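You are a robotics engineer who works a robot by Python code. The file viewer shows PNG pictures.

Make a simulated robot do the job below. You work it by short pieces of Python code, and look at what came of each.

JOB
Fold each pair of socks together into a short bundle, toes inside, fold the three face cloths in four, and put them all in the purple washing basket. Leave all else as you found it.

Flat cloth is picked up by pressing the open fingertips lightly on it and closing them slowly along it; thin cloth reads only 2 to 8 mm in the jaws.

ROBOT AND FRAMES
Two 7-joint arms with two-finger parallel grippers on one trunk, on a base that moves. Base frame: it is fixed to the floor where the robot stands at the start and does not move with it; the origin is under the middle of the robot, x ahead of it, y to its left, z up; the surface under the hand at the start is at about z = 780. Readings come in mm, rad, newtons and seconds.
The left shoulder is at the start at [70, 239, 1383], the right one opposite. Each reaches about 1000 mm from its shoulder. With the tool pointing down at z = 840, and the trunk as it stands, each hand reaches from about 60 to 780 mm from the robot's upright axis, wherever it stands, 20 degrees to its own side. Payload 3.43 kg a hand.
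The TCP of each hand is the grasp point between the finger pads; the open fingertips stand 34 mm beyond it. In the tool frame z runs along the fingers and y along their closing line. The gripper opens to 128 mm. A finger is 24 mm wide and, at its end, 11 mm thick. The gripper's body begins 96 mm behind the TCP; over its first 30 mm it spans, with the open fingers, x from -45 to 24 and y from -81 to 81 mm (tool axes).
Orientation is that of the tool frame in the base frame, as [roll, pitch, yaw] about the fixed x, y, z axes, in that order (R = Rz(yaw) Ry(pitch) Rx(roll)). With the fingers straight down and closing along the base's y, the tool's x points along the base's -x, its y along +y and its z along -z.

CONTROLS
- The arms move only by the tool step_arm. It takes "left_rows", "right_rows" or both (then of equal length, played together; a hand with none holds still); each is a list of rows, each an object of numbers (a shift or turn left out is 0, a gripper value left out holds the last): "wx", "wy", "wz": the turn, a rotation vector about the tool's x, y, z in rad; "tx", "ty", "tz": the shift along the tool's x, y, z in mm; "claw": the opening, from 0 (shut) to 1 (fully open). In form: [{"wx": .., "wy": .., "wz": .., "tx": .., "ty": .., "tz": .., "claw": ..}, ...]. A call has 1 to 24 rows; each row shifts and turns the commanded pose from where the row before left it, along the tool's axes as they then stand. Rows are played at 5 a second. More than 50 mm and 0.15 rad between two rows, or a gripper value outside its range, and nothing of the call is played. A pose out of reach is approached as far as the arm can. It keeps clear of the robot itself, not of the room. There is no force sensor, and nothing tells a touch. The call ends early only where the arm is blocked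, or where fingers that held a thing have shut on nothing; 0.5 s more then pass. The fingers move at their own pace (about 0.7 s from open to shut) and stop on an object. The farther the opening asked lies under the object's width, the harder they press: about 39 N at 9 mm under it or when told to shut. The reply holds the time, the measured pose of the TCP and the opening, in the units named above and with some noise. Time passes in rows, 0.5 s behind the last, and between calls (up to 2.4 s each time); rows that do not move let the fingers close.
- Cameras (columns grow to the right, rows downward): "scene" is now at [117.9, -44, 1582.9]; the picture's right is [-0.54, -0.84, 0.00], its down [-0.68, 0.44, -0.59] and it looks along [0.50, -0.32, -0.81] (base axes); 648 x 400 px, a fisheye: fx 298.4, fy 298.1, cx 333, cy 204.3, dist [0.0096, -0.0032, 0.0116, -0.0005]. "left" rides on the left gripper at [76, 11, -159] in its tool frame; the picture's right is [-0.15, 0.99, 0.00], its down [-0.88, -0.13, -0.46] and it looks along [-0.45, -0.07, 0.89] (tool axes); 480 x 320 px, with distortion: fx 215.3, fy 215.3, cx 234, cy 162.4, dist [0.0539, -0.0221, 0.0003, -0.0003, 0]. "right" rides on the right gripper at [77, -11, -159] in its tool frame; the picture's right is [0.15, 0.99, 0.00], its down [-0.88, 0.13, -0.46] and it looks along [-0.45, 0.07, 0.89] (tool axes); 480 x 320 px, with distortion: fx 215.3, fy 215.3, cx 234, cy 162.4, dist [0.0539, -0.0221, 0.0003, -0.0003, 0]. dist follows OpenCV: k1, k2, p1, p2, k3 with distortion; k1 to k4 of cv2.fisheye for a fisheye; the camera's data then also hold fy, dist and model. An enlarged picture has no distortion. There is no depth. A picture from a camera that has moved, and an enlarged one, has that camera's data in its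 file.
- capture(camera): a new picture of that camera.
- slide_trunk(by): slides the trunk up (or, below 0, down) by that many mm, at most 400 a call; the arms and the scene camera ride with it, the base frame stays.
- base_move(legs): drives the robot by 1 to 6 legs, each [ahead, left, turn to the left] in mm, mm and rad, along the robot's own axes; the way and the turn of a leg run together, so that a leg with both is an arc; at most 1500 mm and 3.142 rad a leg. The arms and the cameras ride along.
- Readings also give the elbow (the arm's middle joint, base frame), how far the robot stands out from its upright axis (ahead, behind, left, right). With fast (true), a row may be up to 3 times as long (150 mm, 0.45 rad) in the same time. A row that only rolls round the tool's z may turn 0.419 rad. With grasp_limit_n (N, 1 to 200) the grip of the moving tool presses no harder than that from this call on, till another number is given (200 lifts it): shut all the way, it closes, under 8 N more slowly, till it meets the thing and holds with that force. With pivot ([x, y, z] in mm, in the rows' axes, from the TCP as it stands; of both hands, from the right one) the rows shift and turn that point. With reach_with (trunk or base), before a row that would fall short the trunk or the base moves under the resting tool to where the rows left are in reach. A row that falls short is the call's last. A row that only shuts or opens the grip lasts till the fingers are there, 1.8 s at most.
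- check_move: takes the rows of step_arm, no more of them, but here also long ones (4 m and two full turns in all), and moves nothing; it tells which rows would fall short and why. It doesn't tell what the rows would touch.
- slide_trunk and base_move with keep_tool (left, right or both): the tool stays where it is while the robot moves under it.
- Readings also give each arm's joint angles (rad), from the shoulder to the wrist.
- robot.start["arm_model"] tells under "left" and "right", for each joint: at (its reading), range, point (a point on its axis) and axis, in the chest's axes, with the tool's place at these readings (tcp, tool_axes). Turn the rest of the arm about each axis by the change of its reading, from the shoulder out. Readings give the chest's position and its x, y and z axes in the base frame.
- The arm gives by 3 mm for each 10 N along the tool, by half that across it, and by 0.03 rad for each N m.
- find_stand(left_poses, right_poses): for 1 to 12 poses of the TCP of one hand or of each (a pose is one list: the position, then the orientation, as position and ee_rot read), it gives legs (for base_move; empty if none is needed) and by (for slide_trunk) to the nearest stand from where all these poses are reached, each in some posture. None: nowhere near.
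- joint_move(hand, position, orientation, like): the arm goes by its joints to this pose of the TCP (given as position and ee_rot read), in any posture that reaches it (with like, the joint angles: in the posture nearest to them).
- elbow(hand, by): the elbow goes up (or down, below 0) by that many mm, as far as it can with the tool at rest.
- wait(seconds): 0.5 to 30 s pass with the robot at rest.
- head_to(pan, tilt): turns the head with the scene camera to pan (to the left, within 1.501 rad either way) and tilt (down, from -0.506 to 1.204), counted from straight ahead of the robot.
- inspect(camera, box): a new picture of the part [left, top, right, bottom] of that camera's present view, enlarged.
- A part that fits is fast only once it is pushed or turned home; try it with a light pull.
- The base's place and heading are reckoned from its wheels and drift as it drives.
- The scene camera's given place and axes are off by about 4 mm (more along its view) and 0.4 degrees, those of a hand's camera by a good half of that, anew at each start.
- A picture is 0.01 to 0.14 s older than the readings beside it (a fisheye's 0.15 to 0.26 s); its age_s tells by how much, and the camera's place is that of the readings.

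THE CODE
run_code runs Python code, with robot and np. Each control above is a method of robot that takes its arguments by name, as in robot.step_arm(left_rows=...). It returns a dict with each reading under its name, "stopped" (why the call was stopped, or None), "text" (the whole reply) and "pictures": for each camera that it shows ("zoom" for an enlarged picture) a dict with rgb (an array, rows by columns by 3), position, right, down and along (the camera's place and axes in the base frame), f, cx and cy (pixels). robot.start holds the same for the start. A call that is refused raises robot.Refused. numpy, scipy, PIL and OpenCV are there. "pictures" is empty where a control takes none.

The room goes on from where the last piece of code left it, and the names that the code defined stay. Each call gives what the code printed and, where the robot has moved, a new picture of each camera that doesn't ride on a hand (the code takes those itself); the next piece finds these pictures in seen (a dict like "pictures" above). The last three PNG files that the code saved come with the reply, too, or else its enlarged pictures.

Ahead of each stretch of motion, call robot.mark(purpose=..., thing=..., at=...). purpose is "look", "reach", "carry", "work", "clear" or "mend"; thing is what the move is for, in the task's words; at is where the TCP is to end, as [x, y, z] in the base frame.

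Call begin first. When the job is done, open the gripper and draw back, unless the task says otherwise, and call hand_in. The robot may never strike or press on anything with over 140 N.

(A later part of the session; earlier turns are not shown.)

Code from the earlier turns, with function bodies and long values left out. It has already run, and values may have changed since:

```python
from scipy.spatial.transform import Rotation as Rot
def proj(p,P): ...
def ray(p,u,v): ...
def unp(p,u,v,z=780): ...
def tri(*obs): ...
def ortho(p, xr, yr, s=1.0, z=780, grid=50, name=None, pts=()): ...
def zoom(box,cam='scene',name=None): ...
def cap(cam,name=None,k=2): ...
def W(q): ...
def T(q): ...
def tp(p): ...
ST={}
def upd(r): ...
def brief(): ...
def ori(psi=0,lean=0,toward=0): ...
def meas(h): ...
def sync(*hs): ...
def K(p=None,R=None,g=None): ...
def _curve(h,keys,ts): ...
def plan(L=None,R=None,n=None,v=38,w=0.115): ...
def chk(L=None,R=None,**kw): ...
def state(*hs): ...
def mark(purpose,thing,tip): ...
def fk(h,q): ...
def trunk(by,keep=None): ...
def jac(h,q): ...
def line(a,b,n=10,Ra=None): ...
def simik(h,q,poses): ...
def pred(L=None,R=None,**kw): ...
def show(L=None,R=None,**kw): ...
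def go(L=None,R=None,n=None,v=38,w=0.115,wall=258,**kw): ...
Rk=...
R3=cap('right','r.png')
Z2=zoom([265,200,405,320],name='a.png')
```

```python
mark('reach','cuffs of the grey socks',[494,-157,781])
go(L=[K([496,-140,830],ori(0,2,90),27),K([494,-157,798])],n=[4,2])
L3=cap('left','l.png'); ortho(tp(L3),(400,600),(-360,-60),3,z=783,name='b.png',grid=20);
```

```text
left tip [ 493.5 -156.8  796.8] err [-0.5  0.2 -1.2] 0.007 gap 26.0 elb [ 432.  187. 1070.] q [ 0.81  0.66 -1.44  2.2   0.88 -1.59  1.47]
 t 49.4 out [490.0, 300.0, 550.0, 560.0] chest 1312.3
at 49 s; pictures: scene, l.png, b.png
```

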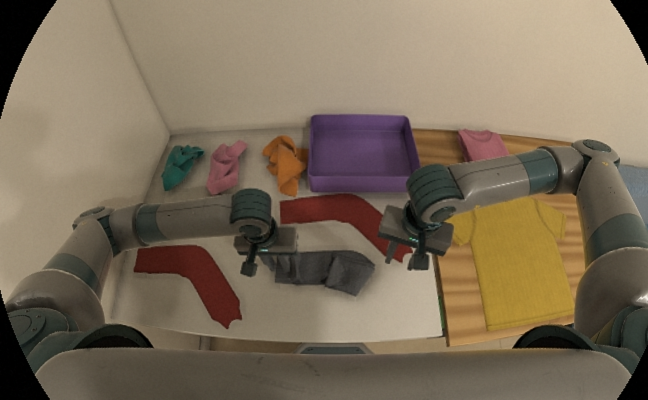

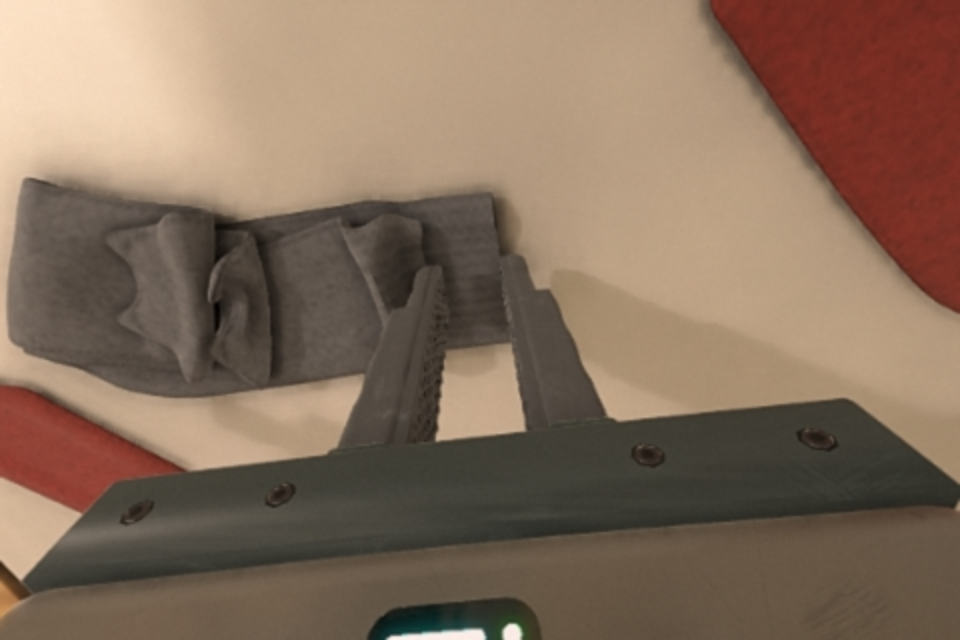

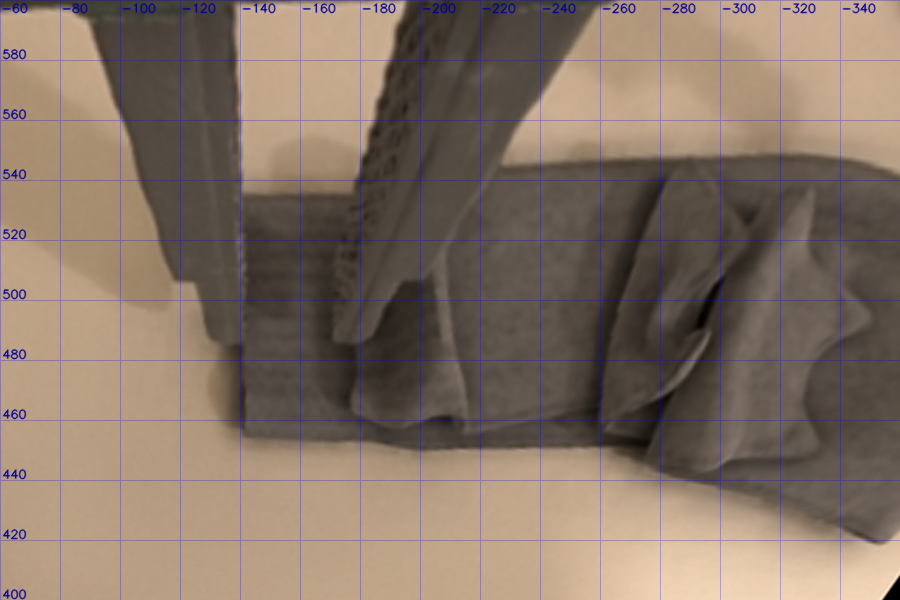

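```python
go(L=[K([494,-157,780])],n=[2],quiet=True)
mark('work','cuffs of the grey socks',[470,-345,815])
go(L=[K([494,-167,780],None,0),K()],n=[4,1])
L3=cap('left','l.png')
Lk=[K([494,-185,825],ori(0,0,-90)),K([490,-245,872],ori(-6,12,-96)),K([480,-308,858],ori(-13,25,-103)),K([471,-346,818],ori(-17,33,-107))]
show(L=Lk,n=[3,3,3,3])
```

```text
left tip [ 494.1 -166.6  782.2] err [0.1 0.4 2.2] 0.008 gap 4.0 elb [ 431.  177. 1060.] q [ 0.79  0.64 -1.45  2.17  0.85 -1.58  1.47]
 t 51.4 out [490.0, 300.0, 540.0, 560.0] chest 1312.3
left elbow v -194.0 171.0 zmin 1060.0 end [ 546. -194. 1166.] q end [ 1.24 -0.28 -2.04  1.64  1.31 -1.81  1.76] |q|max [1.28 0.61 2.04 2.21 1.32 1.81 1.82]
rows 12 left hand would fall short: row 8, 9, 10, 11, 12 (row 8: the arm would meet the other arm; short by 22.0 mm and 0.07 rad; the last pose is in reach with the trunk moved by -350.0 mm; with reach_with the robot looks for a place from which the rows are in reach)
at 51 s; pictures: scene, l.png
```

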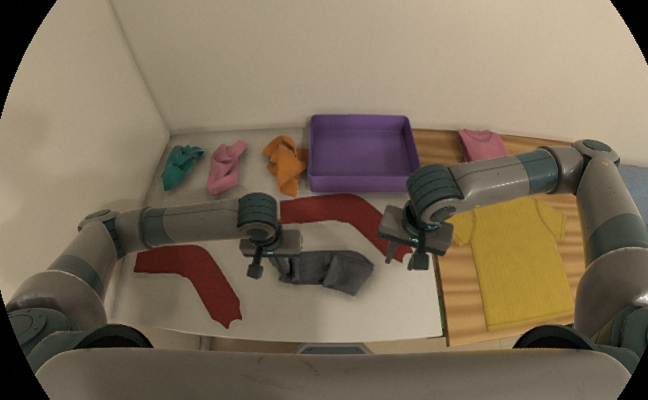

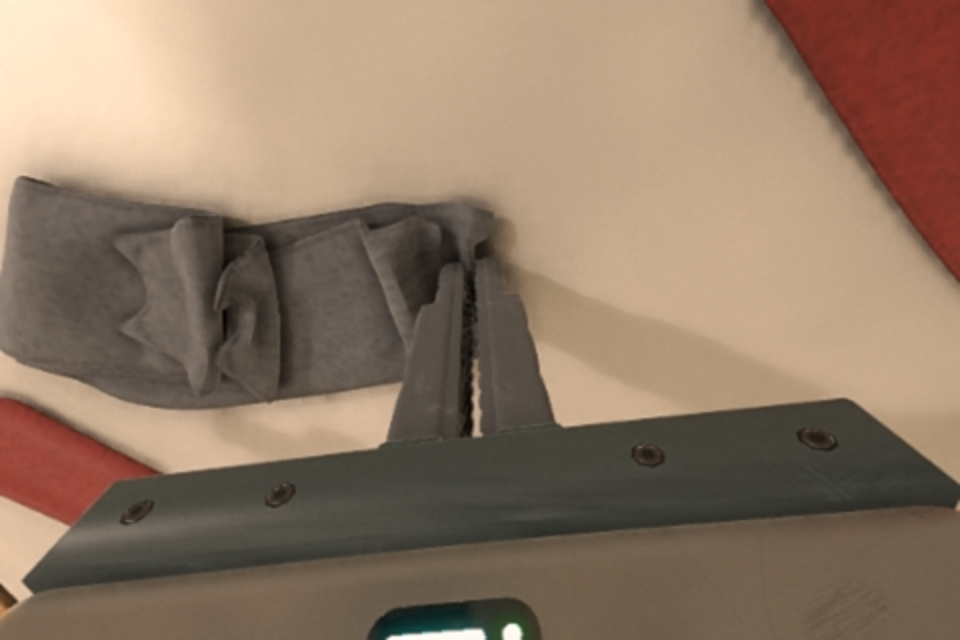

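```python
Rk=[K([475,-540,895]),K([485,-640,900]),K([490,-700,900]),K([490,-715,900])]
if show(L=Lk,R=Rk,n=[3,3,3,3]):
    go(L=Lk,R=Rk,n=[3,3,3,3])
    L3=cap('left','l.png'); R3=cap('right','r.png'); Z2=zoom([265,200,405,320],name='a.png')
```

```text
left elbow v -194.0 171.0 zmin 1060.0 end [ 546. -194. 1166.] q end [ 1.24 -0.28 -2.04  1.64  1.31 -1.81  1.76] |q|max [1.28 0.61 2.04 2.21 1.32 1.81 1.82]
right elbow v -945.0 -801.0 zmin 1206.0 end [ 265. -945. 1284.] q end [ 1.34  1.41 -1.77  2.26 -1.88  1.26 -1.89] |q|max [1.34 1.41 1.77 2.44 2.02 1.49 1.89]
rows 12 every row is in reach
left tip [ 469.6 -345.6  817.3] err [-1.4  0.4 -0.7] 0.003 gap 3.8 elb [ 551. -200. 1180.] q [ 1.28 -0.28 -2.08  1.67  1.34 -1.76  1.79]
right tip [ 487.6 -715.   898.8] err [-2.4 -0.  -1.2] 0.003 gap 40.1 elb [ 267. -947. 1281.] q [ 1.32  1.4  -1.76  2.27 -1.9   1.27 -1.87]
 t 55.1 out [530.0, 300.0, 310.0, 740.0] chest 1311.6
at 55 s; pictures: scene, l.png, r.png, a.png
```

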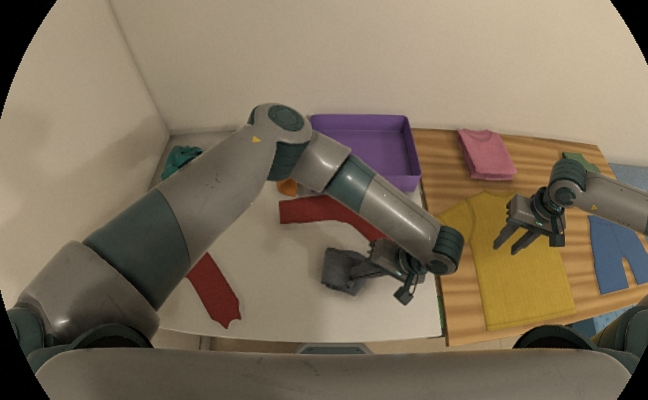

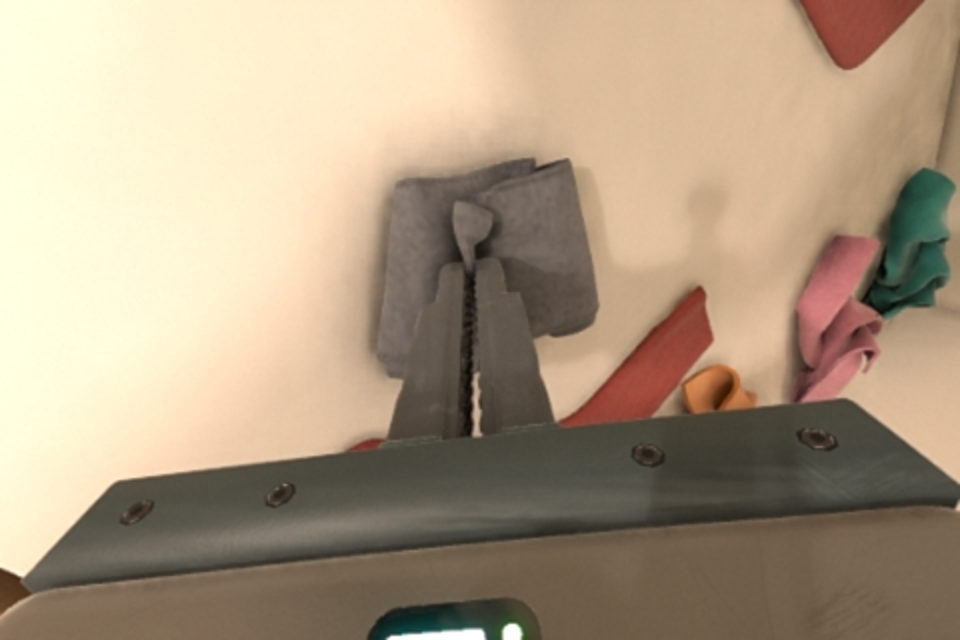

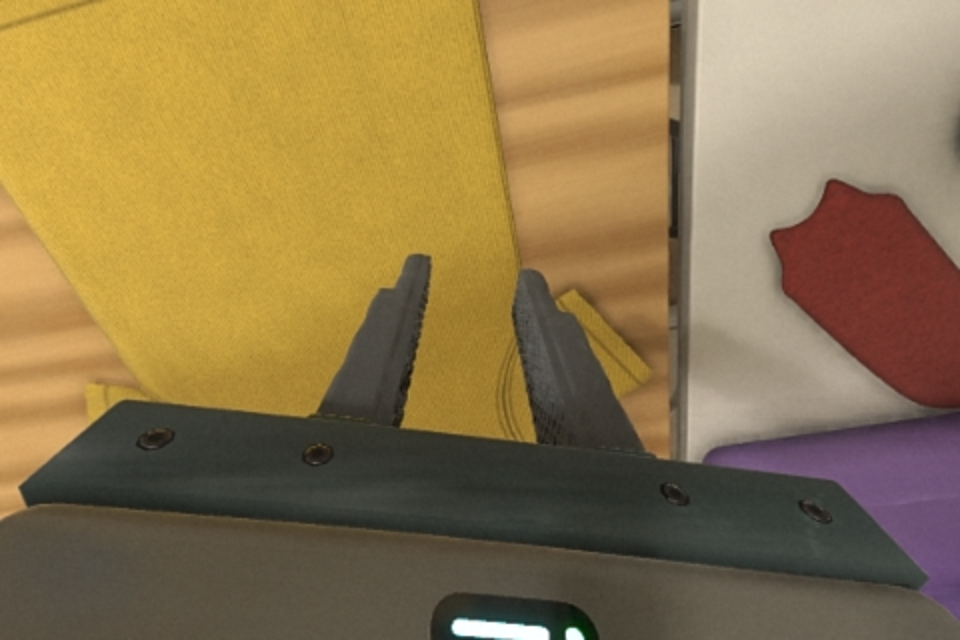

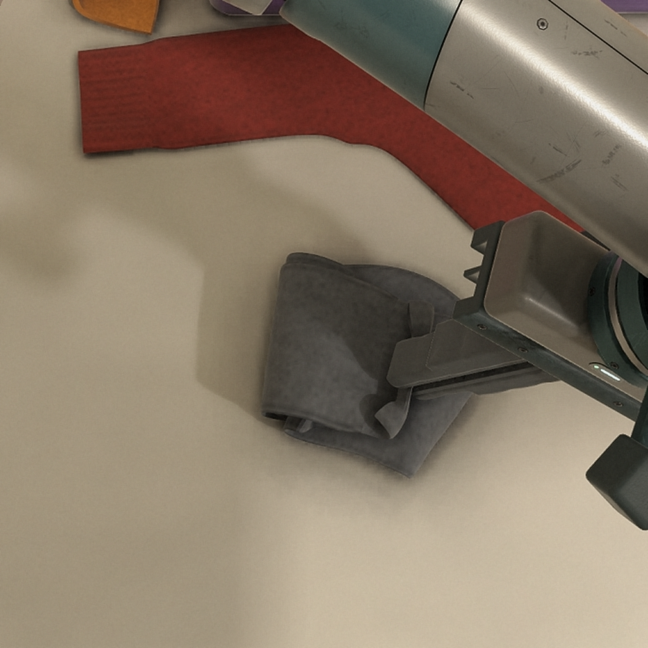

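```python
go(L=[K([468,-355,810]),K([467,-360,811],None,22)],n=[2,2],quiet=True)
mark('clear','cuffs of the grey socks',[540,-140,900])
Lk=[K([462,-378,850],ori(-15,27,-107)),K([520,-270,900],ori(-6,8,-107)),K([570,-110,900],ori(0),26)]
if show(L=Lk,n=[2,4,4]): go(L=Lk,n=[2,4,4])
Z2=zoom([295,225,395,315],name='a.png'); ortho(tp(Z2),(380,600),(-440,-200),3,z=795,name='b.png',grid=20);
```

```text
left elbow v -211.0 211.0 zmin 1185.0 end [ 504.  211. 1258.] q end [ 1.43  0.73 -1.83  2.16  1.29 -1.34  1.47] |q|max [1.43 0.73 2.03 2.17 1.37 1.76 1.87]
rows 11 every row is in reach
left tip [ 569.1 -110.1  899.6] err [-0.9 -0.1 -0.4] 0.009 gap 24.8 elb [ 505.  212. 1260.] q [ 1.44  0.74 -1.85  2.17  1.27 -1.33  1.48]
 t 59.3 out [520.0, 300.0, 580.0, 730.0] chest 1312.9
at 59 s; pictures: scene, a.png, b.png
```

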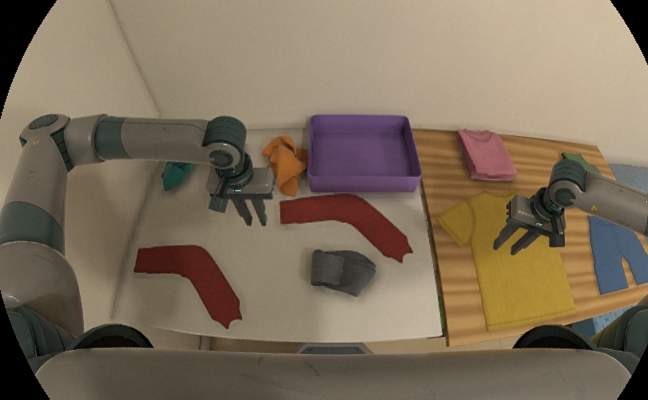

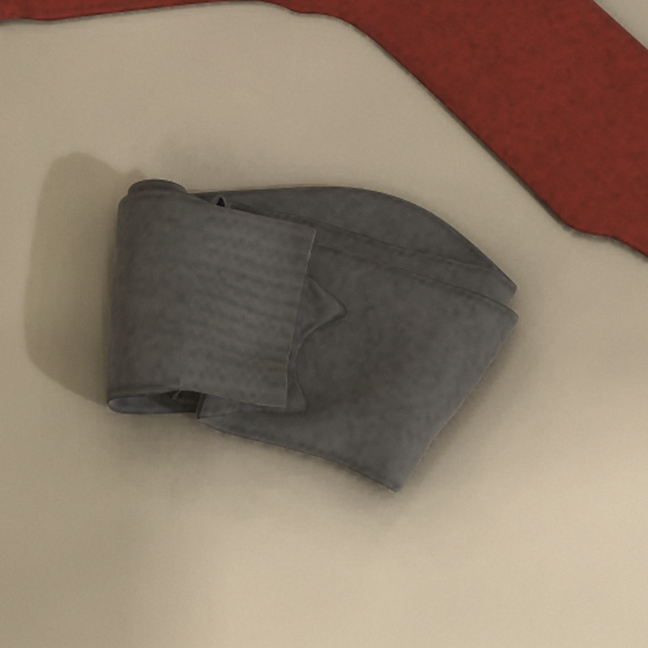

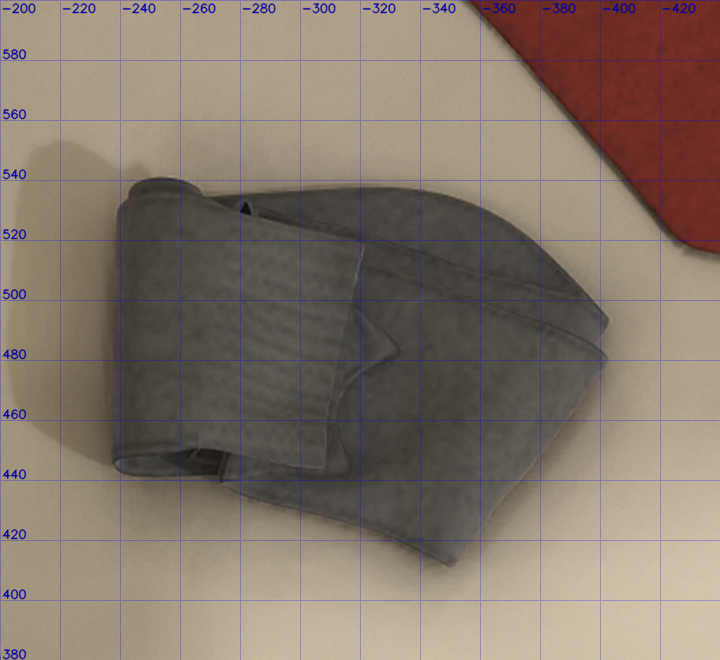

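```python
mark('reach','grey sock bundle',[492,-249,786])
go(L=[K([505,-235,850],ori(0,9,90),40),K([492,-249,812]),K([492,-249,786])],n=[4,2,2])
L3=cap('left','l.png')
```

```text
left tip [ 491.  -249.8  788. ] err [-1.  -0.8  2. ] 0.009 gap 38.9 elb [ 524.  121. 1141.] q [ 1.14  0.49 -1.88  2.13  0.92 -1.21  1.77]
 t 61.3 out [500.0, 300.0, 490.0, 730.0] chest 1313.0
at 62 s; pictures: scene, l.png
```

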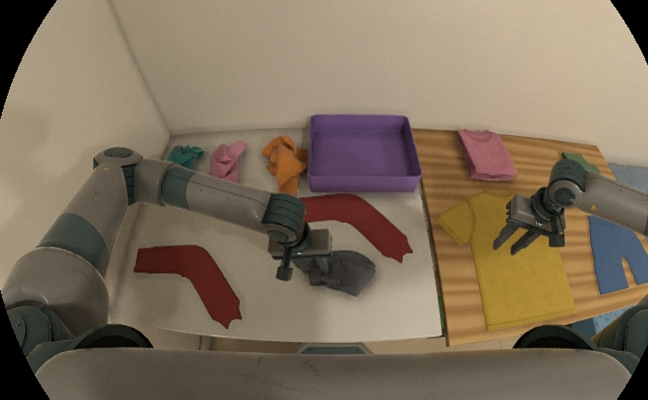

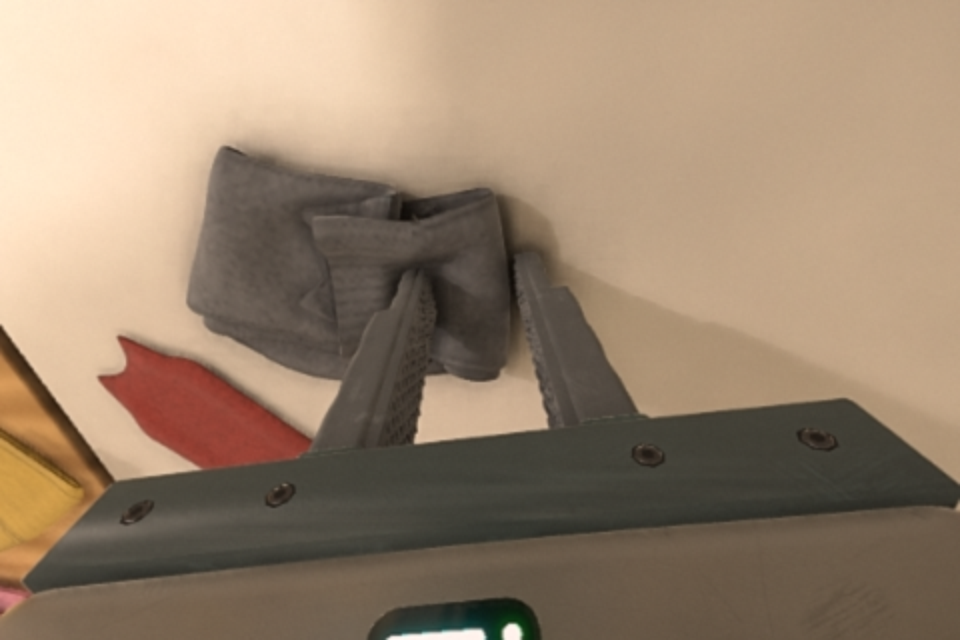

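```python
mark('work','grey sock bundle',[492,-262,785])
go(L=[K([492,-261,785],None,0),K()],n=[5,1])
L3=cap('left','l.png')
Lk=[K([491,-272,818],ori(0,0,-90)),K([485,-315,848],ori(-5,14,-96)),K([475,-355,835],ori(-10,26,-101)),K([471,-368,806],ori(-13,32,-103))]
show(L=Lk,n=[3,3,3,3])
```

```text
left tip [ 491.8 -260.1  789. ] err [-0.2  0.9  4. ] 0.009 gap 8.4 elb [ 528.  109. 1139.] q [ 1.14  0.46 -1.87  2.11  0.93 -1.23  1.78]
 t 63.9 out [510.0, 300.0, 470.0, 730.0] chest 1312.9
left elbow v -206.0 95.0 zmin 1142.0 end [ 535. -206. 1154.] q end [ 1.2  -0.3  -2.02  1.54  1.31 -1.8   1.75] |q|max [1.28 0.42 2.02 2.1  1.32 1.8  1.89]
rows 12 every row is in reach
at 65 s; pictures: scene, l.png
```

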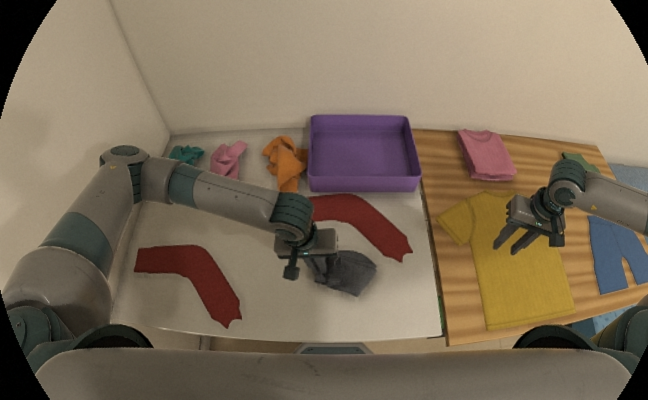

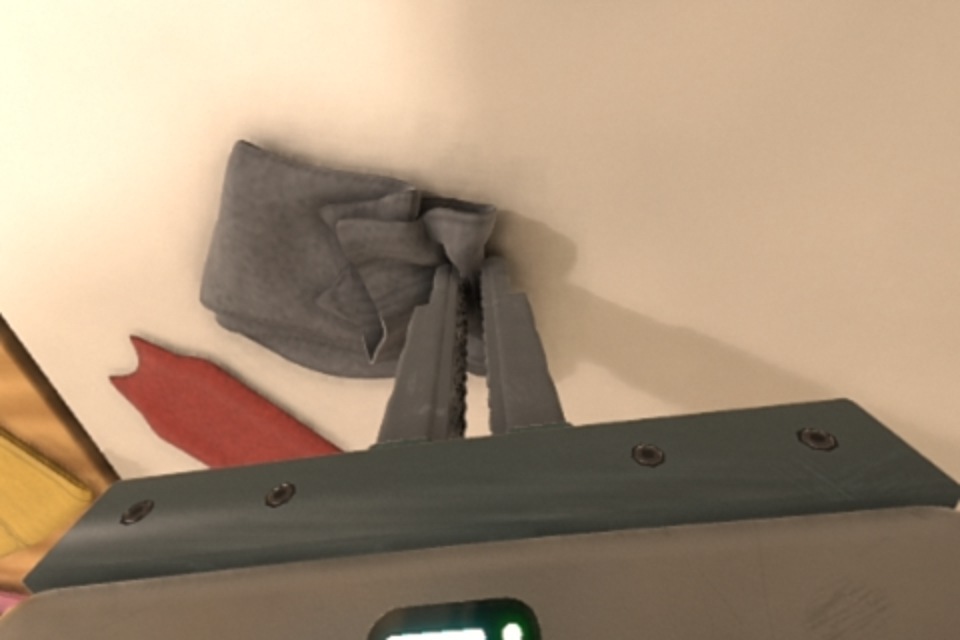

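```python
mark('work','grey sock bundle',[471,-368,806])
go(L=Lk,n=[3,3,3,3])
L3=cap('left','l.png'); Z2=zoom([295,225,395,315],name='a.png'); ortho(tp(Z2),(380,600),(-440,-200),3,z=795,name='b.png',grid=20);
```

```text
left tip [ 469.7 -368.2  805.6] err [-1.3 -0.2 -0.4] 0.006 gap 7.8 elb [ 539. -206. 1156.] q [ 1.2  -0.3  -2.03  1.56  1.31 -1.79  1.77]
 t 68.4 out [520.0, 300.0, 310.0, 740.0] chest 1313.2
at 69 s; pictures: scene, l.png, a.png, b.png
```

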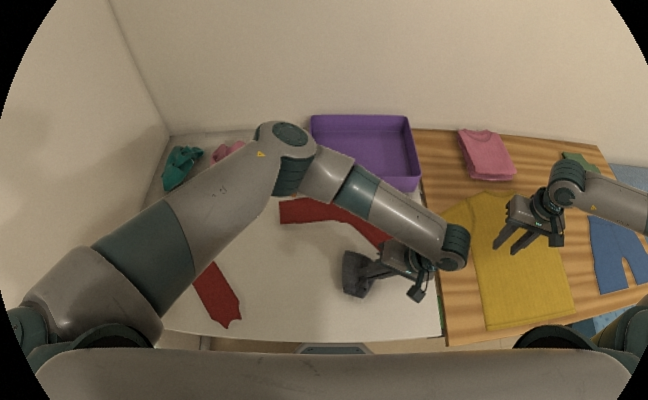

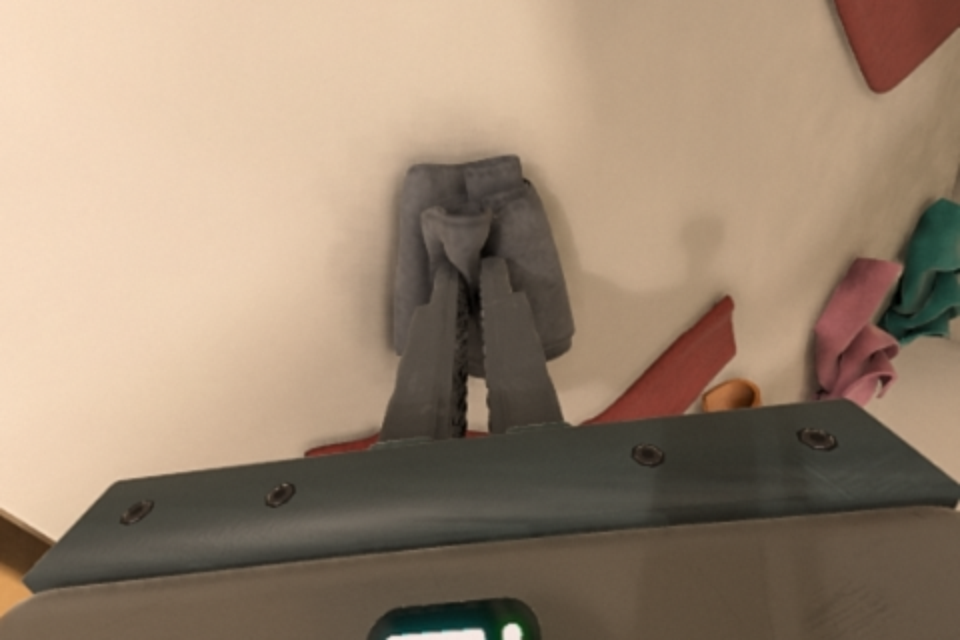

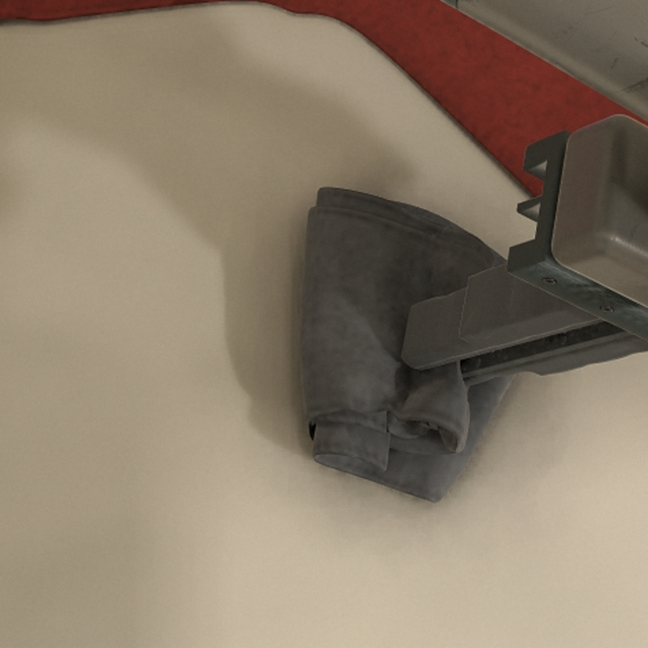

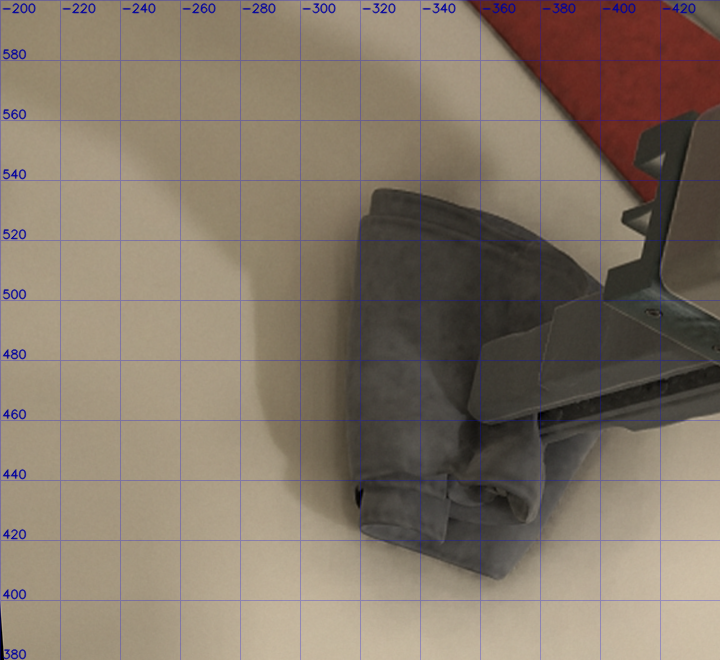

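```python
go(L=[K([470,-373,800]),K([469,-377,802],None,26)],n=[1,2],quiet=True)
mark('clear','grey sock bundle',[540,-140,900])
Lk=[K([464,-396,845],ori(-13,27,-103)),K([520,-280,890],ori(-6,8,-103)),K([560,-120,880],ori(0),27)]
go(L=Lk,n=[2,4,4])
Z2=zoom([315,235,405,315],name='a.png'); ortho(tp(Z2),(380,600),(-460,-220),3,z=795,name='b.png',grid=20);
```

```text
left tip [ 558.9 -120.3  878.7] err [-1.1 -0.3 -1.3] 0.006 gap 25.6 elb [ 504.  206. 1230.] q [ 1.35  0.72 -1.79  2.17  1.21 -1.37  1.51]
 t 73.1 out [510.0, 300.0, 570.0, 730.0] chest 1312.9
at 73 s; pictures: scene, a.png, b.png
```

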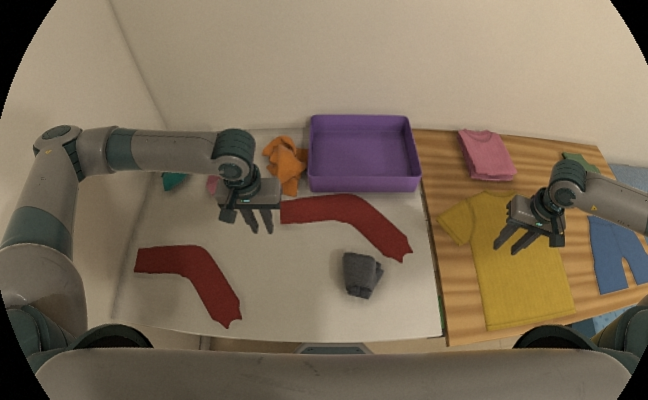

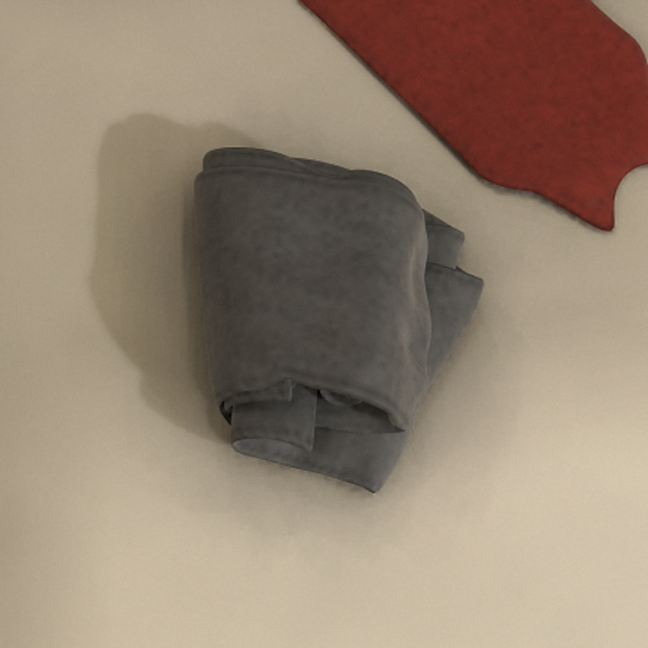

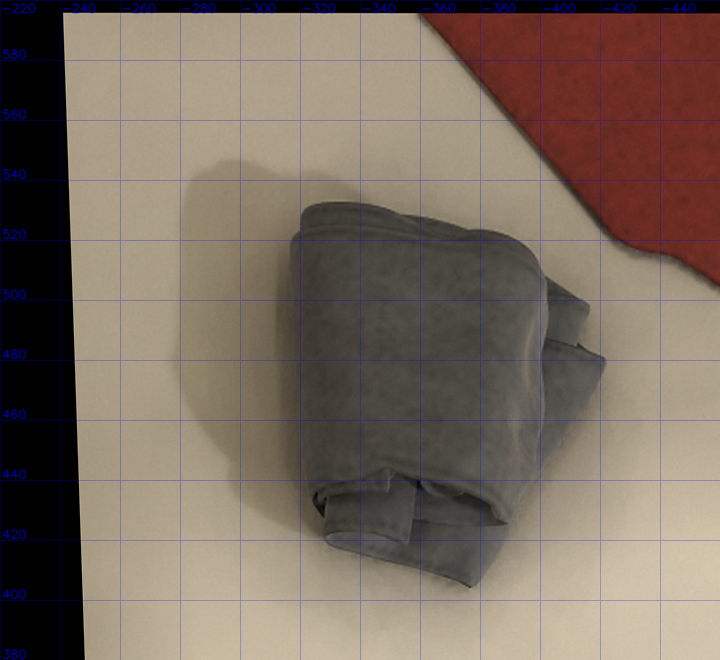

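```python
mark('reach','grey sock bundle',[474,-368,781])
go(R=[K([478,-420,865],ori(-10),126),K([474,-368,825],ori(-8)),K([474,-368,781.5])],n=[5,3,3])
R3=cap('right','r.png')
go(R=[K(None,None,30),K(None,None,22),K()],n=[5,1,1],grasp_limit_n=12)
R4=cap('right','r2.png'); Z2=zoom([315,225,405,315],name='a.png')
```

```text
right tip [ 473.3 -368.   781. ] err [-0.7 -0.  -0.5] 0.005 gap 124.3 elb [ 516. -696. 1119.] q [ 1.09  0.47 -1.85  2.15 -2.22  1.43 -1.2 ]
 t 77.1 out [510.0, 300.0, 570.0, 480.0] chest 1311.7
right tip [ 472.6 -367.8  781. ] err [-1.4  0.2 -0.5] 0.002 gap 24.6 elb [ 515. -697. 1119.] q [ 1.09  0.47 -1.84  2.15 -2.22  1.43 -1.21]
 t 85.0 out [510.0, 300.0, 570.0, 480.0] chest 1311.7
at 86 s; pictures: scene, r.png, r2.png, a.png
```

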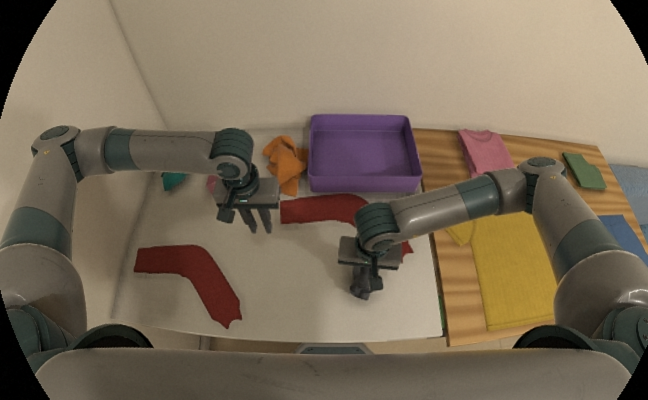

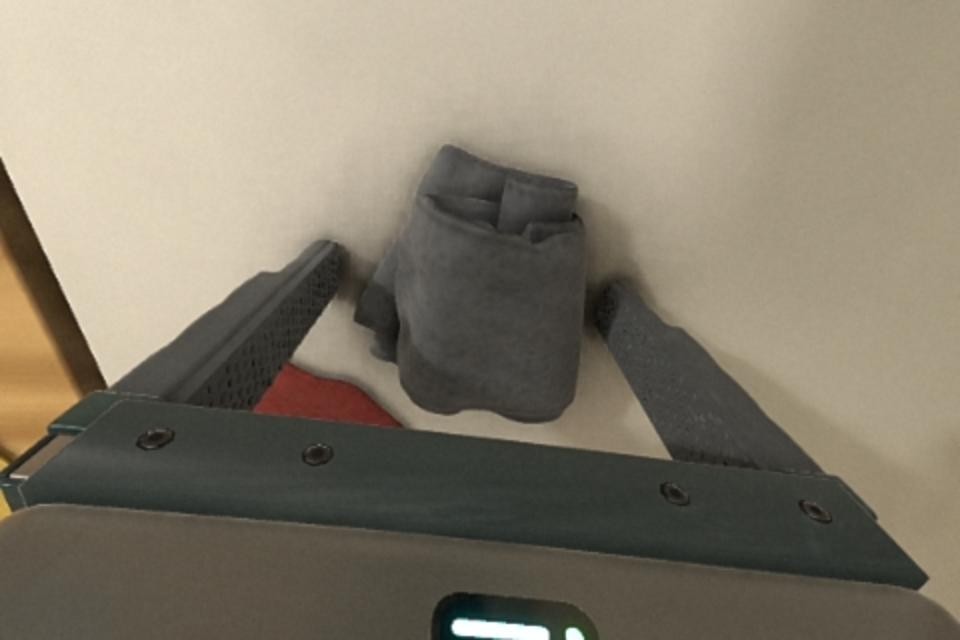

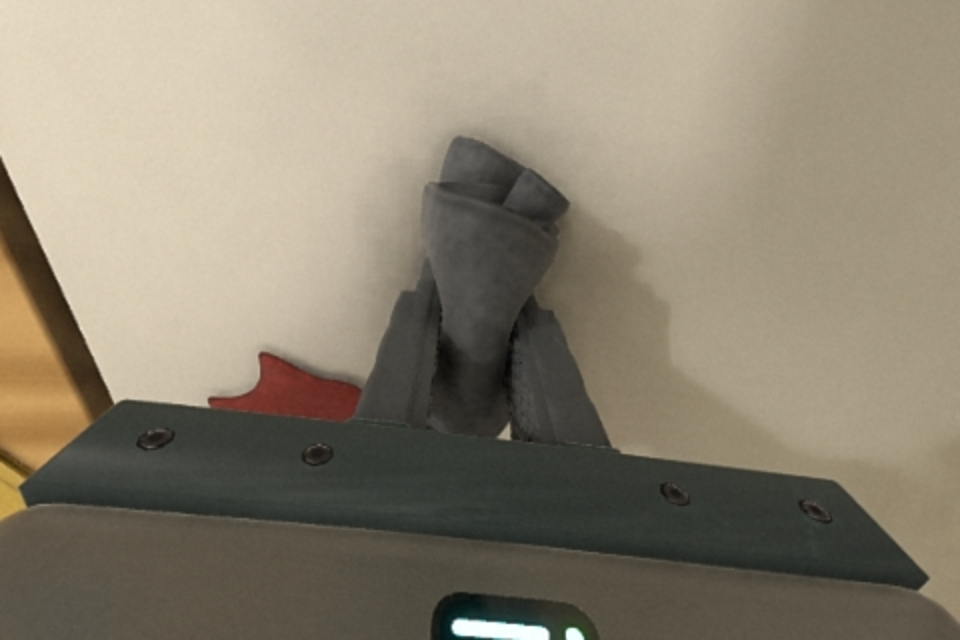

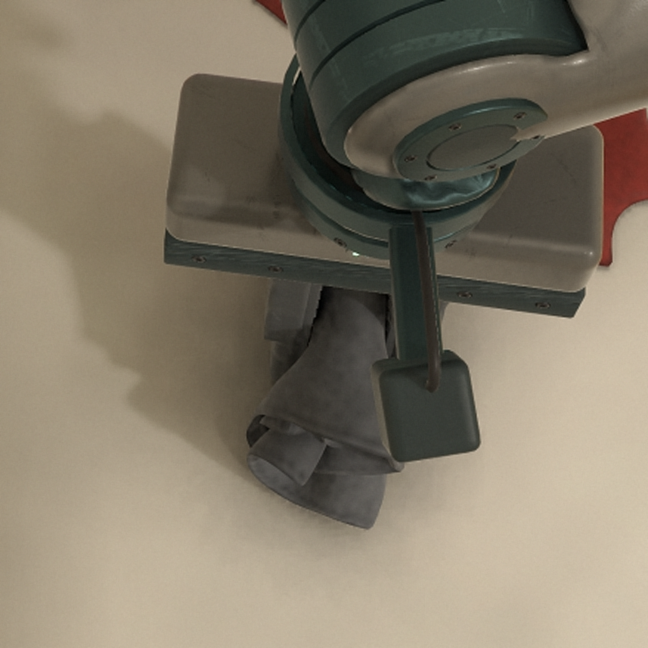

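```python
mark('carry','grey sock bundle',[935,-460,799])
Rk=[K([500,-375,850],ori(-16),20),K([700,-420,915],ori(-55,10,180)),K([900,-458,880],ori(-88,21,180)),K([930,-460,822],ori(-90,22,180))]
if show(R=Rk,n=[3,6,6,3]):
    go(R=Rk,n=[3,6,6,3])
    R3=cap('right','r.png'); Z2=zoom([300,105,430,205],name='a.png'); ortho(tp(R3),(760,1040),(-580,-260),2.5,z=785,name='b.png',grid=20);
```

```text
right elbow v -739.0 -641.0 zmin 1134.0 end [ 552. -641. 1155.] q end [ 1.17  0.34 -1.45  1.02 -2.15  1.07 -0.79] |q|max [1.29 0.59 1.82 2.22 2.17 1.5  1.19]
rows 19 every row is in reach
right tip [ 928.8 -460.7  822.3] err [-1.2 -0.7  0.3] 0.004 gap 22.3 elb [ 552. -646. 1154.] q [ 1.17  0.35 -1.44  1.03 -2.17  1.08 -0.78]
 t 90.3 out [850.0, 300.0, 570.0, 430.0] chest 1312.7
at 91 s; pictures: scene, r.png, a.png, b.png
```

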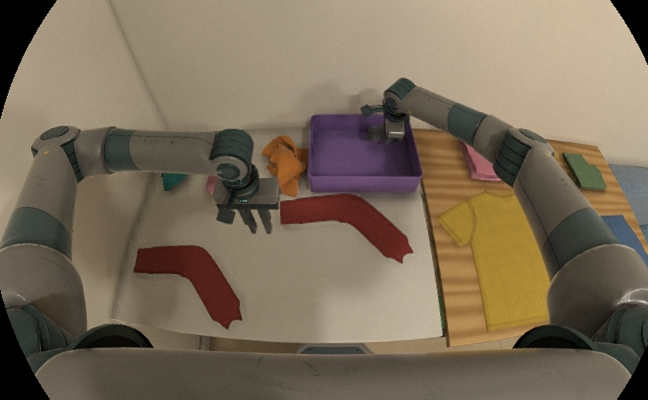

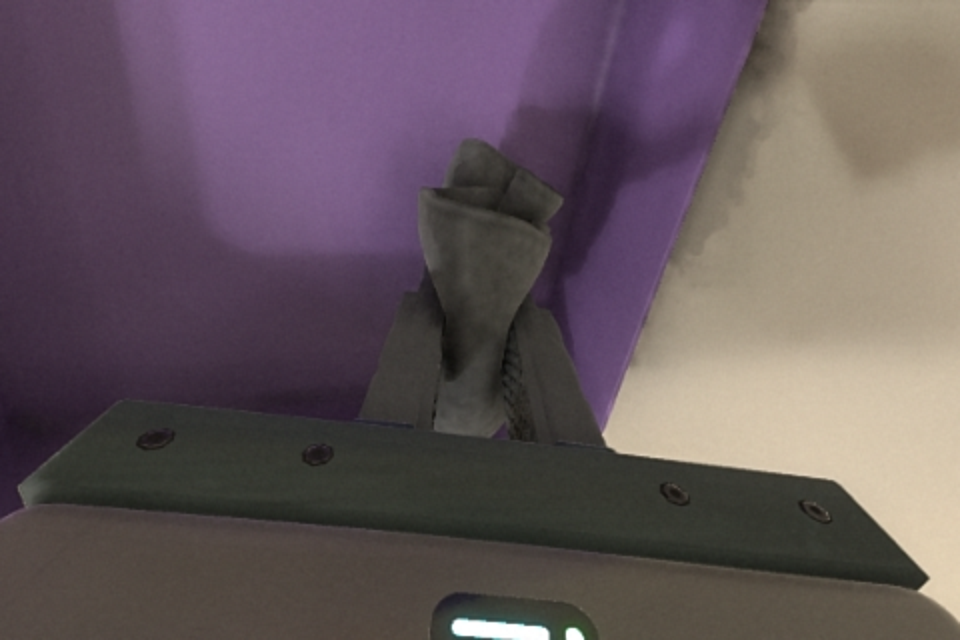

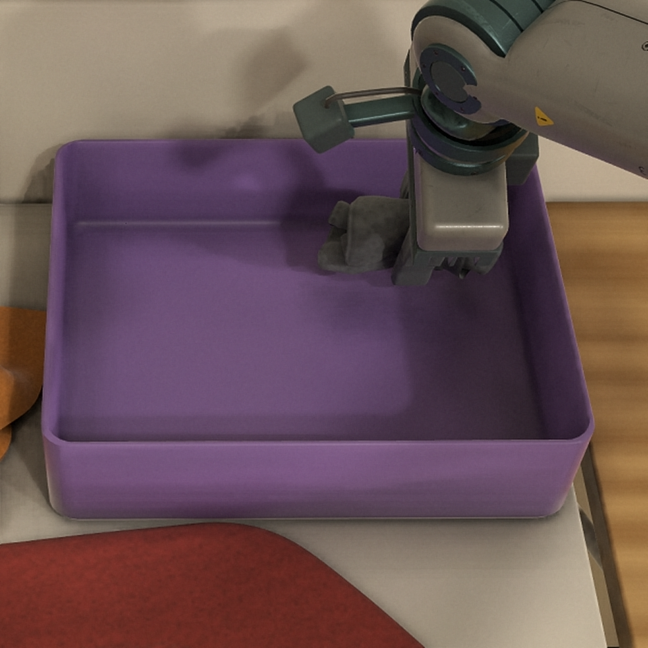

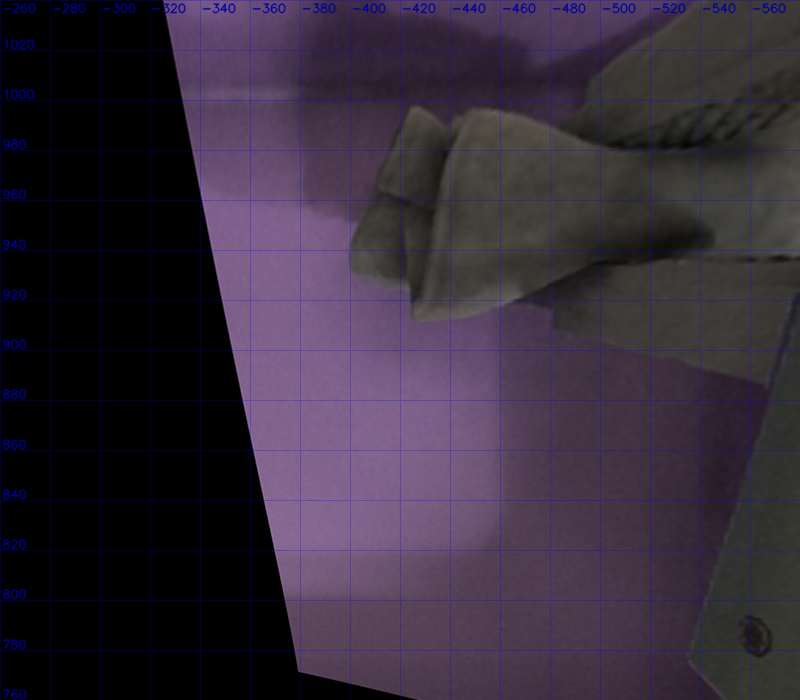

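```python
go(R=[K([950,-462,797]),K([949,-462,803],None,60)],n=[2,3],quiet=True,grasp_limit_n=200)
mark('clear','grey sock bundle',[600,-400,900])
go(R=[K([918,-462,880]),K([760,-440,915],ori(-72,8,180),40),K([600,-400,900],ori(-53),30)],n=[3,4,4])
Z2=zoom([340,105,420,185],name='a.png')
```

```text
right tip [ 598.9 -400.2  899.4] err [-1.1 -0.2 -0.6] 0.004 gap 30.0 elb [ 527. -732. 1188.] q [ 1.23  0.56 -1.55  2.03 -1.9   1.55 -0.75]
 t 96.9 out [570.0, 300.0, 570.0, 510.0] chest 1312.6
at 97 s; pictures: scene, a.png
```

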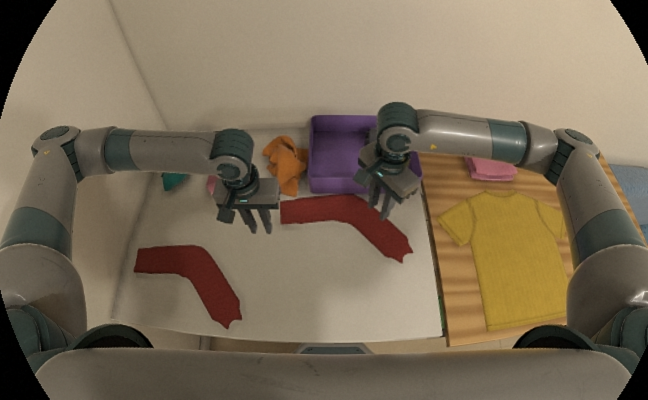

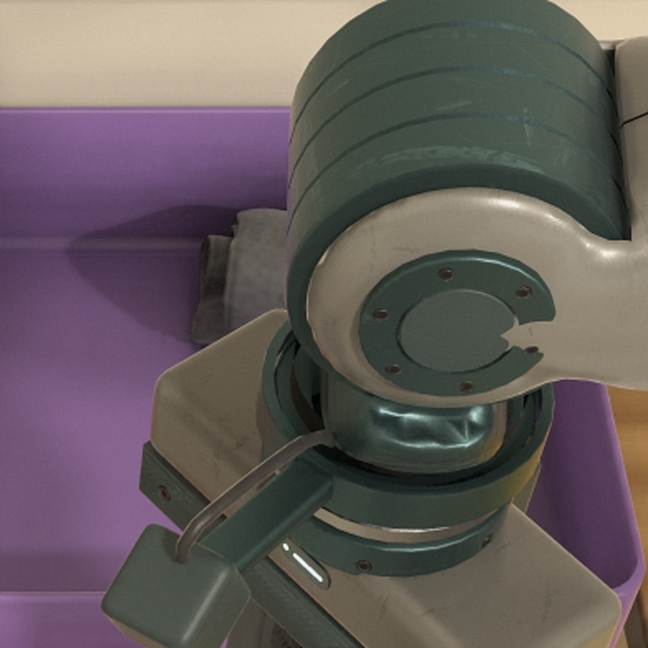

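```python
def swivel(h,q,dz):
    q=np.array(q,float); p0,R0_,pts,_=fk(h,q); z0=pts[3][2]; tr=[]
    for it in range(400):
        p,Rm,pts,J=jac(h,q); tr.append(pts[3].copy())
        rem=z0+dz-pts[3][2]
        if abs(rem)<1: break
        nv=np.linalg.svd(J)[2][-1]; g=(fk(h,q+1e-4*nv)[2][3][2]-pts[3][2])/1e-4
        if abs(g)<8: break
        e=np.concatenate([(p0-p)/1000,Rot.from_matrix(R0_@Rm.T).as_rotvec()])
        q=q+np.linalg.pinv(J)@e+nv*np.clip(rem/g,-0.03,0.03)
    return q,np.array(tr)
Z2=zoom([110,160,440,345]); ortho(tp(Z2),(280,780),(-560,380),1.2,z=782,name='a.png')
Lk=[K([520,120,880],ori(-45,18,-90),28),K([497,272,815],ori(-87,30,-90)),K([497,284,786])]
out,poses=plan(L=Lk)
for dz in(-150,-200,-250):
    q,tr=swivel('left',ST['left_joint angles'],dz); o=simik('left',q,poses['left']); E=np.array([x[1][3] for x in o]);Q=np.array([x[0] for x in o])
    print(dz,q.round(2),tr[:,1].max().round(),'path vmax',E[:,1].max().round(),E[-1].round(),Q[-1].round(2),np.abs(Q).max(0).round(2))
for lean in (0,):
    show(R=[K([450,-200,880],ori(-52),30),K([365,-38,815],ori(-50)),K([365,-38,781]),K([375,-30,781])])
show(R=[K([450,-200,880],ori(-100,15,-120),30),K([362,-38,815],ori(-140,25,-140)),K([362,-38,786])])
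```

```text
-150 [ 0.82  0.67 -1.12  2.17  1.04 -1.83  1.3 ] 213.0 path vmax 353.0 [ 287.  350. 1200.] [ 0.8   1.26 -1.52  1.99  0.7  -1.49 -0.55] [0.89 1.28 1.52 2.25 1.1  1.83 1.24]
-200 [ 0.65  0.58 -0.89  2.17  0.95 -1.99  1.18] 213.0 path vmax 351.0 [ 271.  348. 1181.] [ 0.6   1.25 -1.27  1.99  0.67 -1.54 -0.61] [0.69 1.27 1.27 2.25 1.02 1.99 1.13]
-250 [ 0.5   0.45 -0.67  2.17  0.8  -2.17  1.02] 213.0 path vmax 348.0 [ 255.  345. 1160.] [ 0.41  1.22 -1.03  1.99  0.63 -1.59 -0.68] [0.53 1.24 1.03 2.25 0.92 2.17 0.98]
right elbow v -716.0 -353.0 zmin 1060.0 end [ 472. -353. 1062.] q end [ 0.9  -0.35 -1.78  1.55 -2.2   1.6  -0.32] |q|max [1.23 0.53 1.79 2.11 2.21 1.71 0.7 ]
rows 15 right hand would fall short: row 14, 15 (row 14: the arm would meet the robot's body; short by 18.0 mm and 0.0 rad; no clear posture reaches the last pose from here; it does with the base 71.0 mm ahead and 71.0 to the left; it does with the tool turned by [0.244, 0.105, 0.0] rad about the base axes; with reach_with the robot looks for a place from which the rows are in reach)
right elbow v -723.0 -390.0 zmin 1016.0 end [ 461. -391. 1029.] q end [ 0.83 -0.25 -1.96  1.87 -2.73  1.63  1.51] |q|max [1.22 0.55 1.96 2.25 2.73 1.8  1.51]
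rows 16 every row is in reach
at 97 s; pictures: scene, a.png
```

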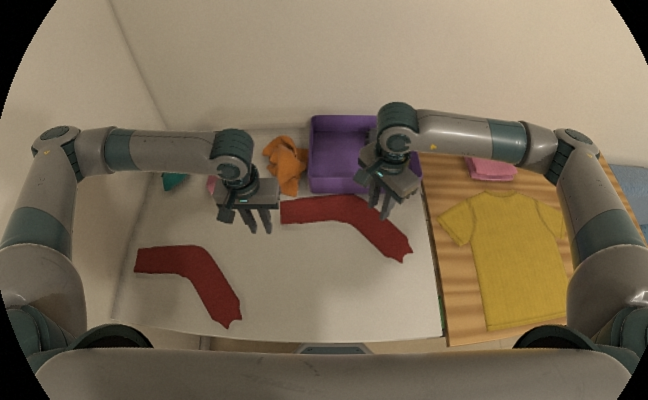

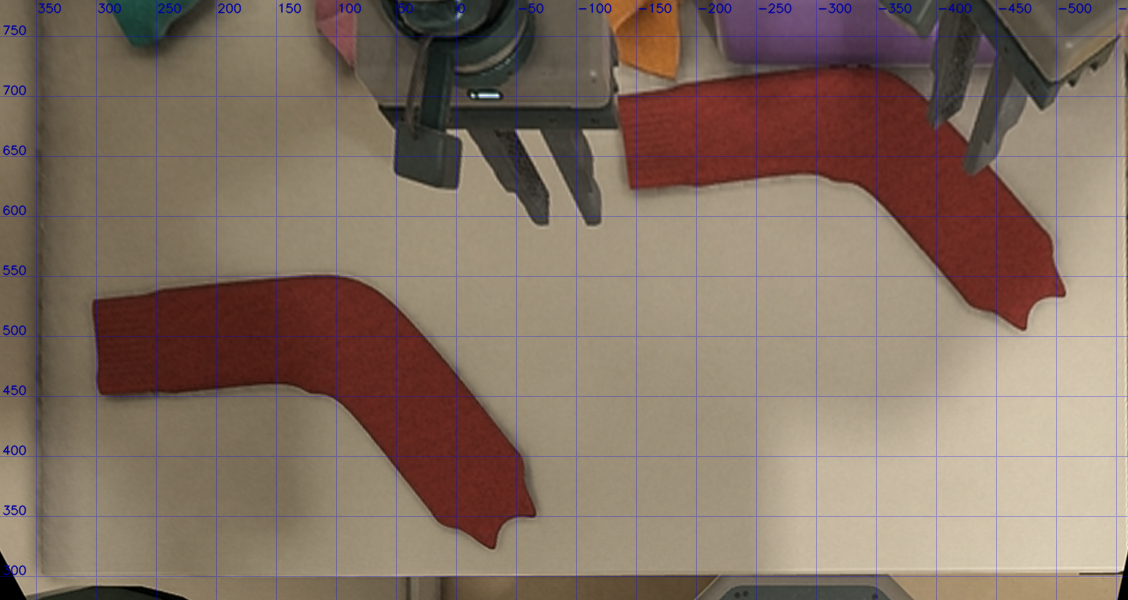

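```python
Lk=[K([640,-125,885],ori(3),27),K([685,-130,880]),K()]
Rk=[K([470,-220,880],ori(-75,16,-90),55),K([437,5,815],ori(-90,33,-90)),K([437,20,792])]
show(L=Lk,R=Rk,n=[5,5,2])
```

```text
left elbow v 163.0 204.0 zmin 1231.0 end [ 537.  163. 1237.] q end [ 1.38  0.59 -1.74  1.76  1.36 -1.34  1.26] |q|max [1.39 0.7  1.79 2.14 1.36 1.37 1.5 ]
right elbow v -723.0 -464.0 zmin 992.0 end [ 447. -464.  992.] q end [ 0.71 -0.07 -1.54  1.69 -2.48  1.16  0.11] |q|max [1.21 0.55 1.54 2.21 2.48 1.54 0.67]
rows 15 every row is in reach
at 97 s; pictures: scene
```

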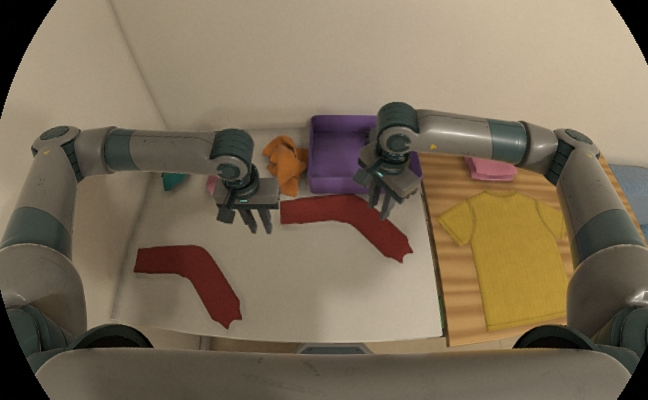

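```python
mark('reach','red sock',[425,22,787])
Rk=[K([465,-220,880],ori(-75,16,-90),55),K([425,8,815],ori(-90,33,-90)),K([425,22,786.5])]
go(L=Lk,R=Rk,n=[5,5,3])
R3=cap('right','r.png'); Z2=zoom([340,105,420,185],name='a.png')
```

```text
left tip [ 684.5 -130.6  878.8] err [-0.5 -0.6 -1.2] 0.003 gap 25.6 elb [ 534.  161. 1235.] q [ 1.38  0.6  -1.73  1.76  1.35 -1.34  1.26]
right tip [424.9  23.1 788.3] err [-0.1  1.1  1.8] 0.003 gap 54.0 elb [ 437. -462.  984.] q [ 0.68 -0.09 -1.55  1.69 -2.52  1.16  0.12]
 t 101.1 out [640.0, 300.0, 530.0, 300.0] chest 1312.4
at 101 s; pictures: scene, r.png, a.png
```

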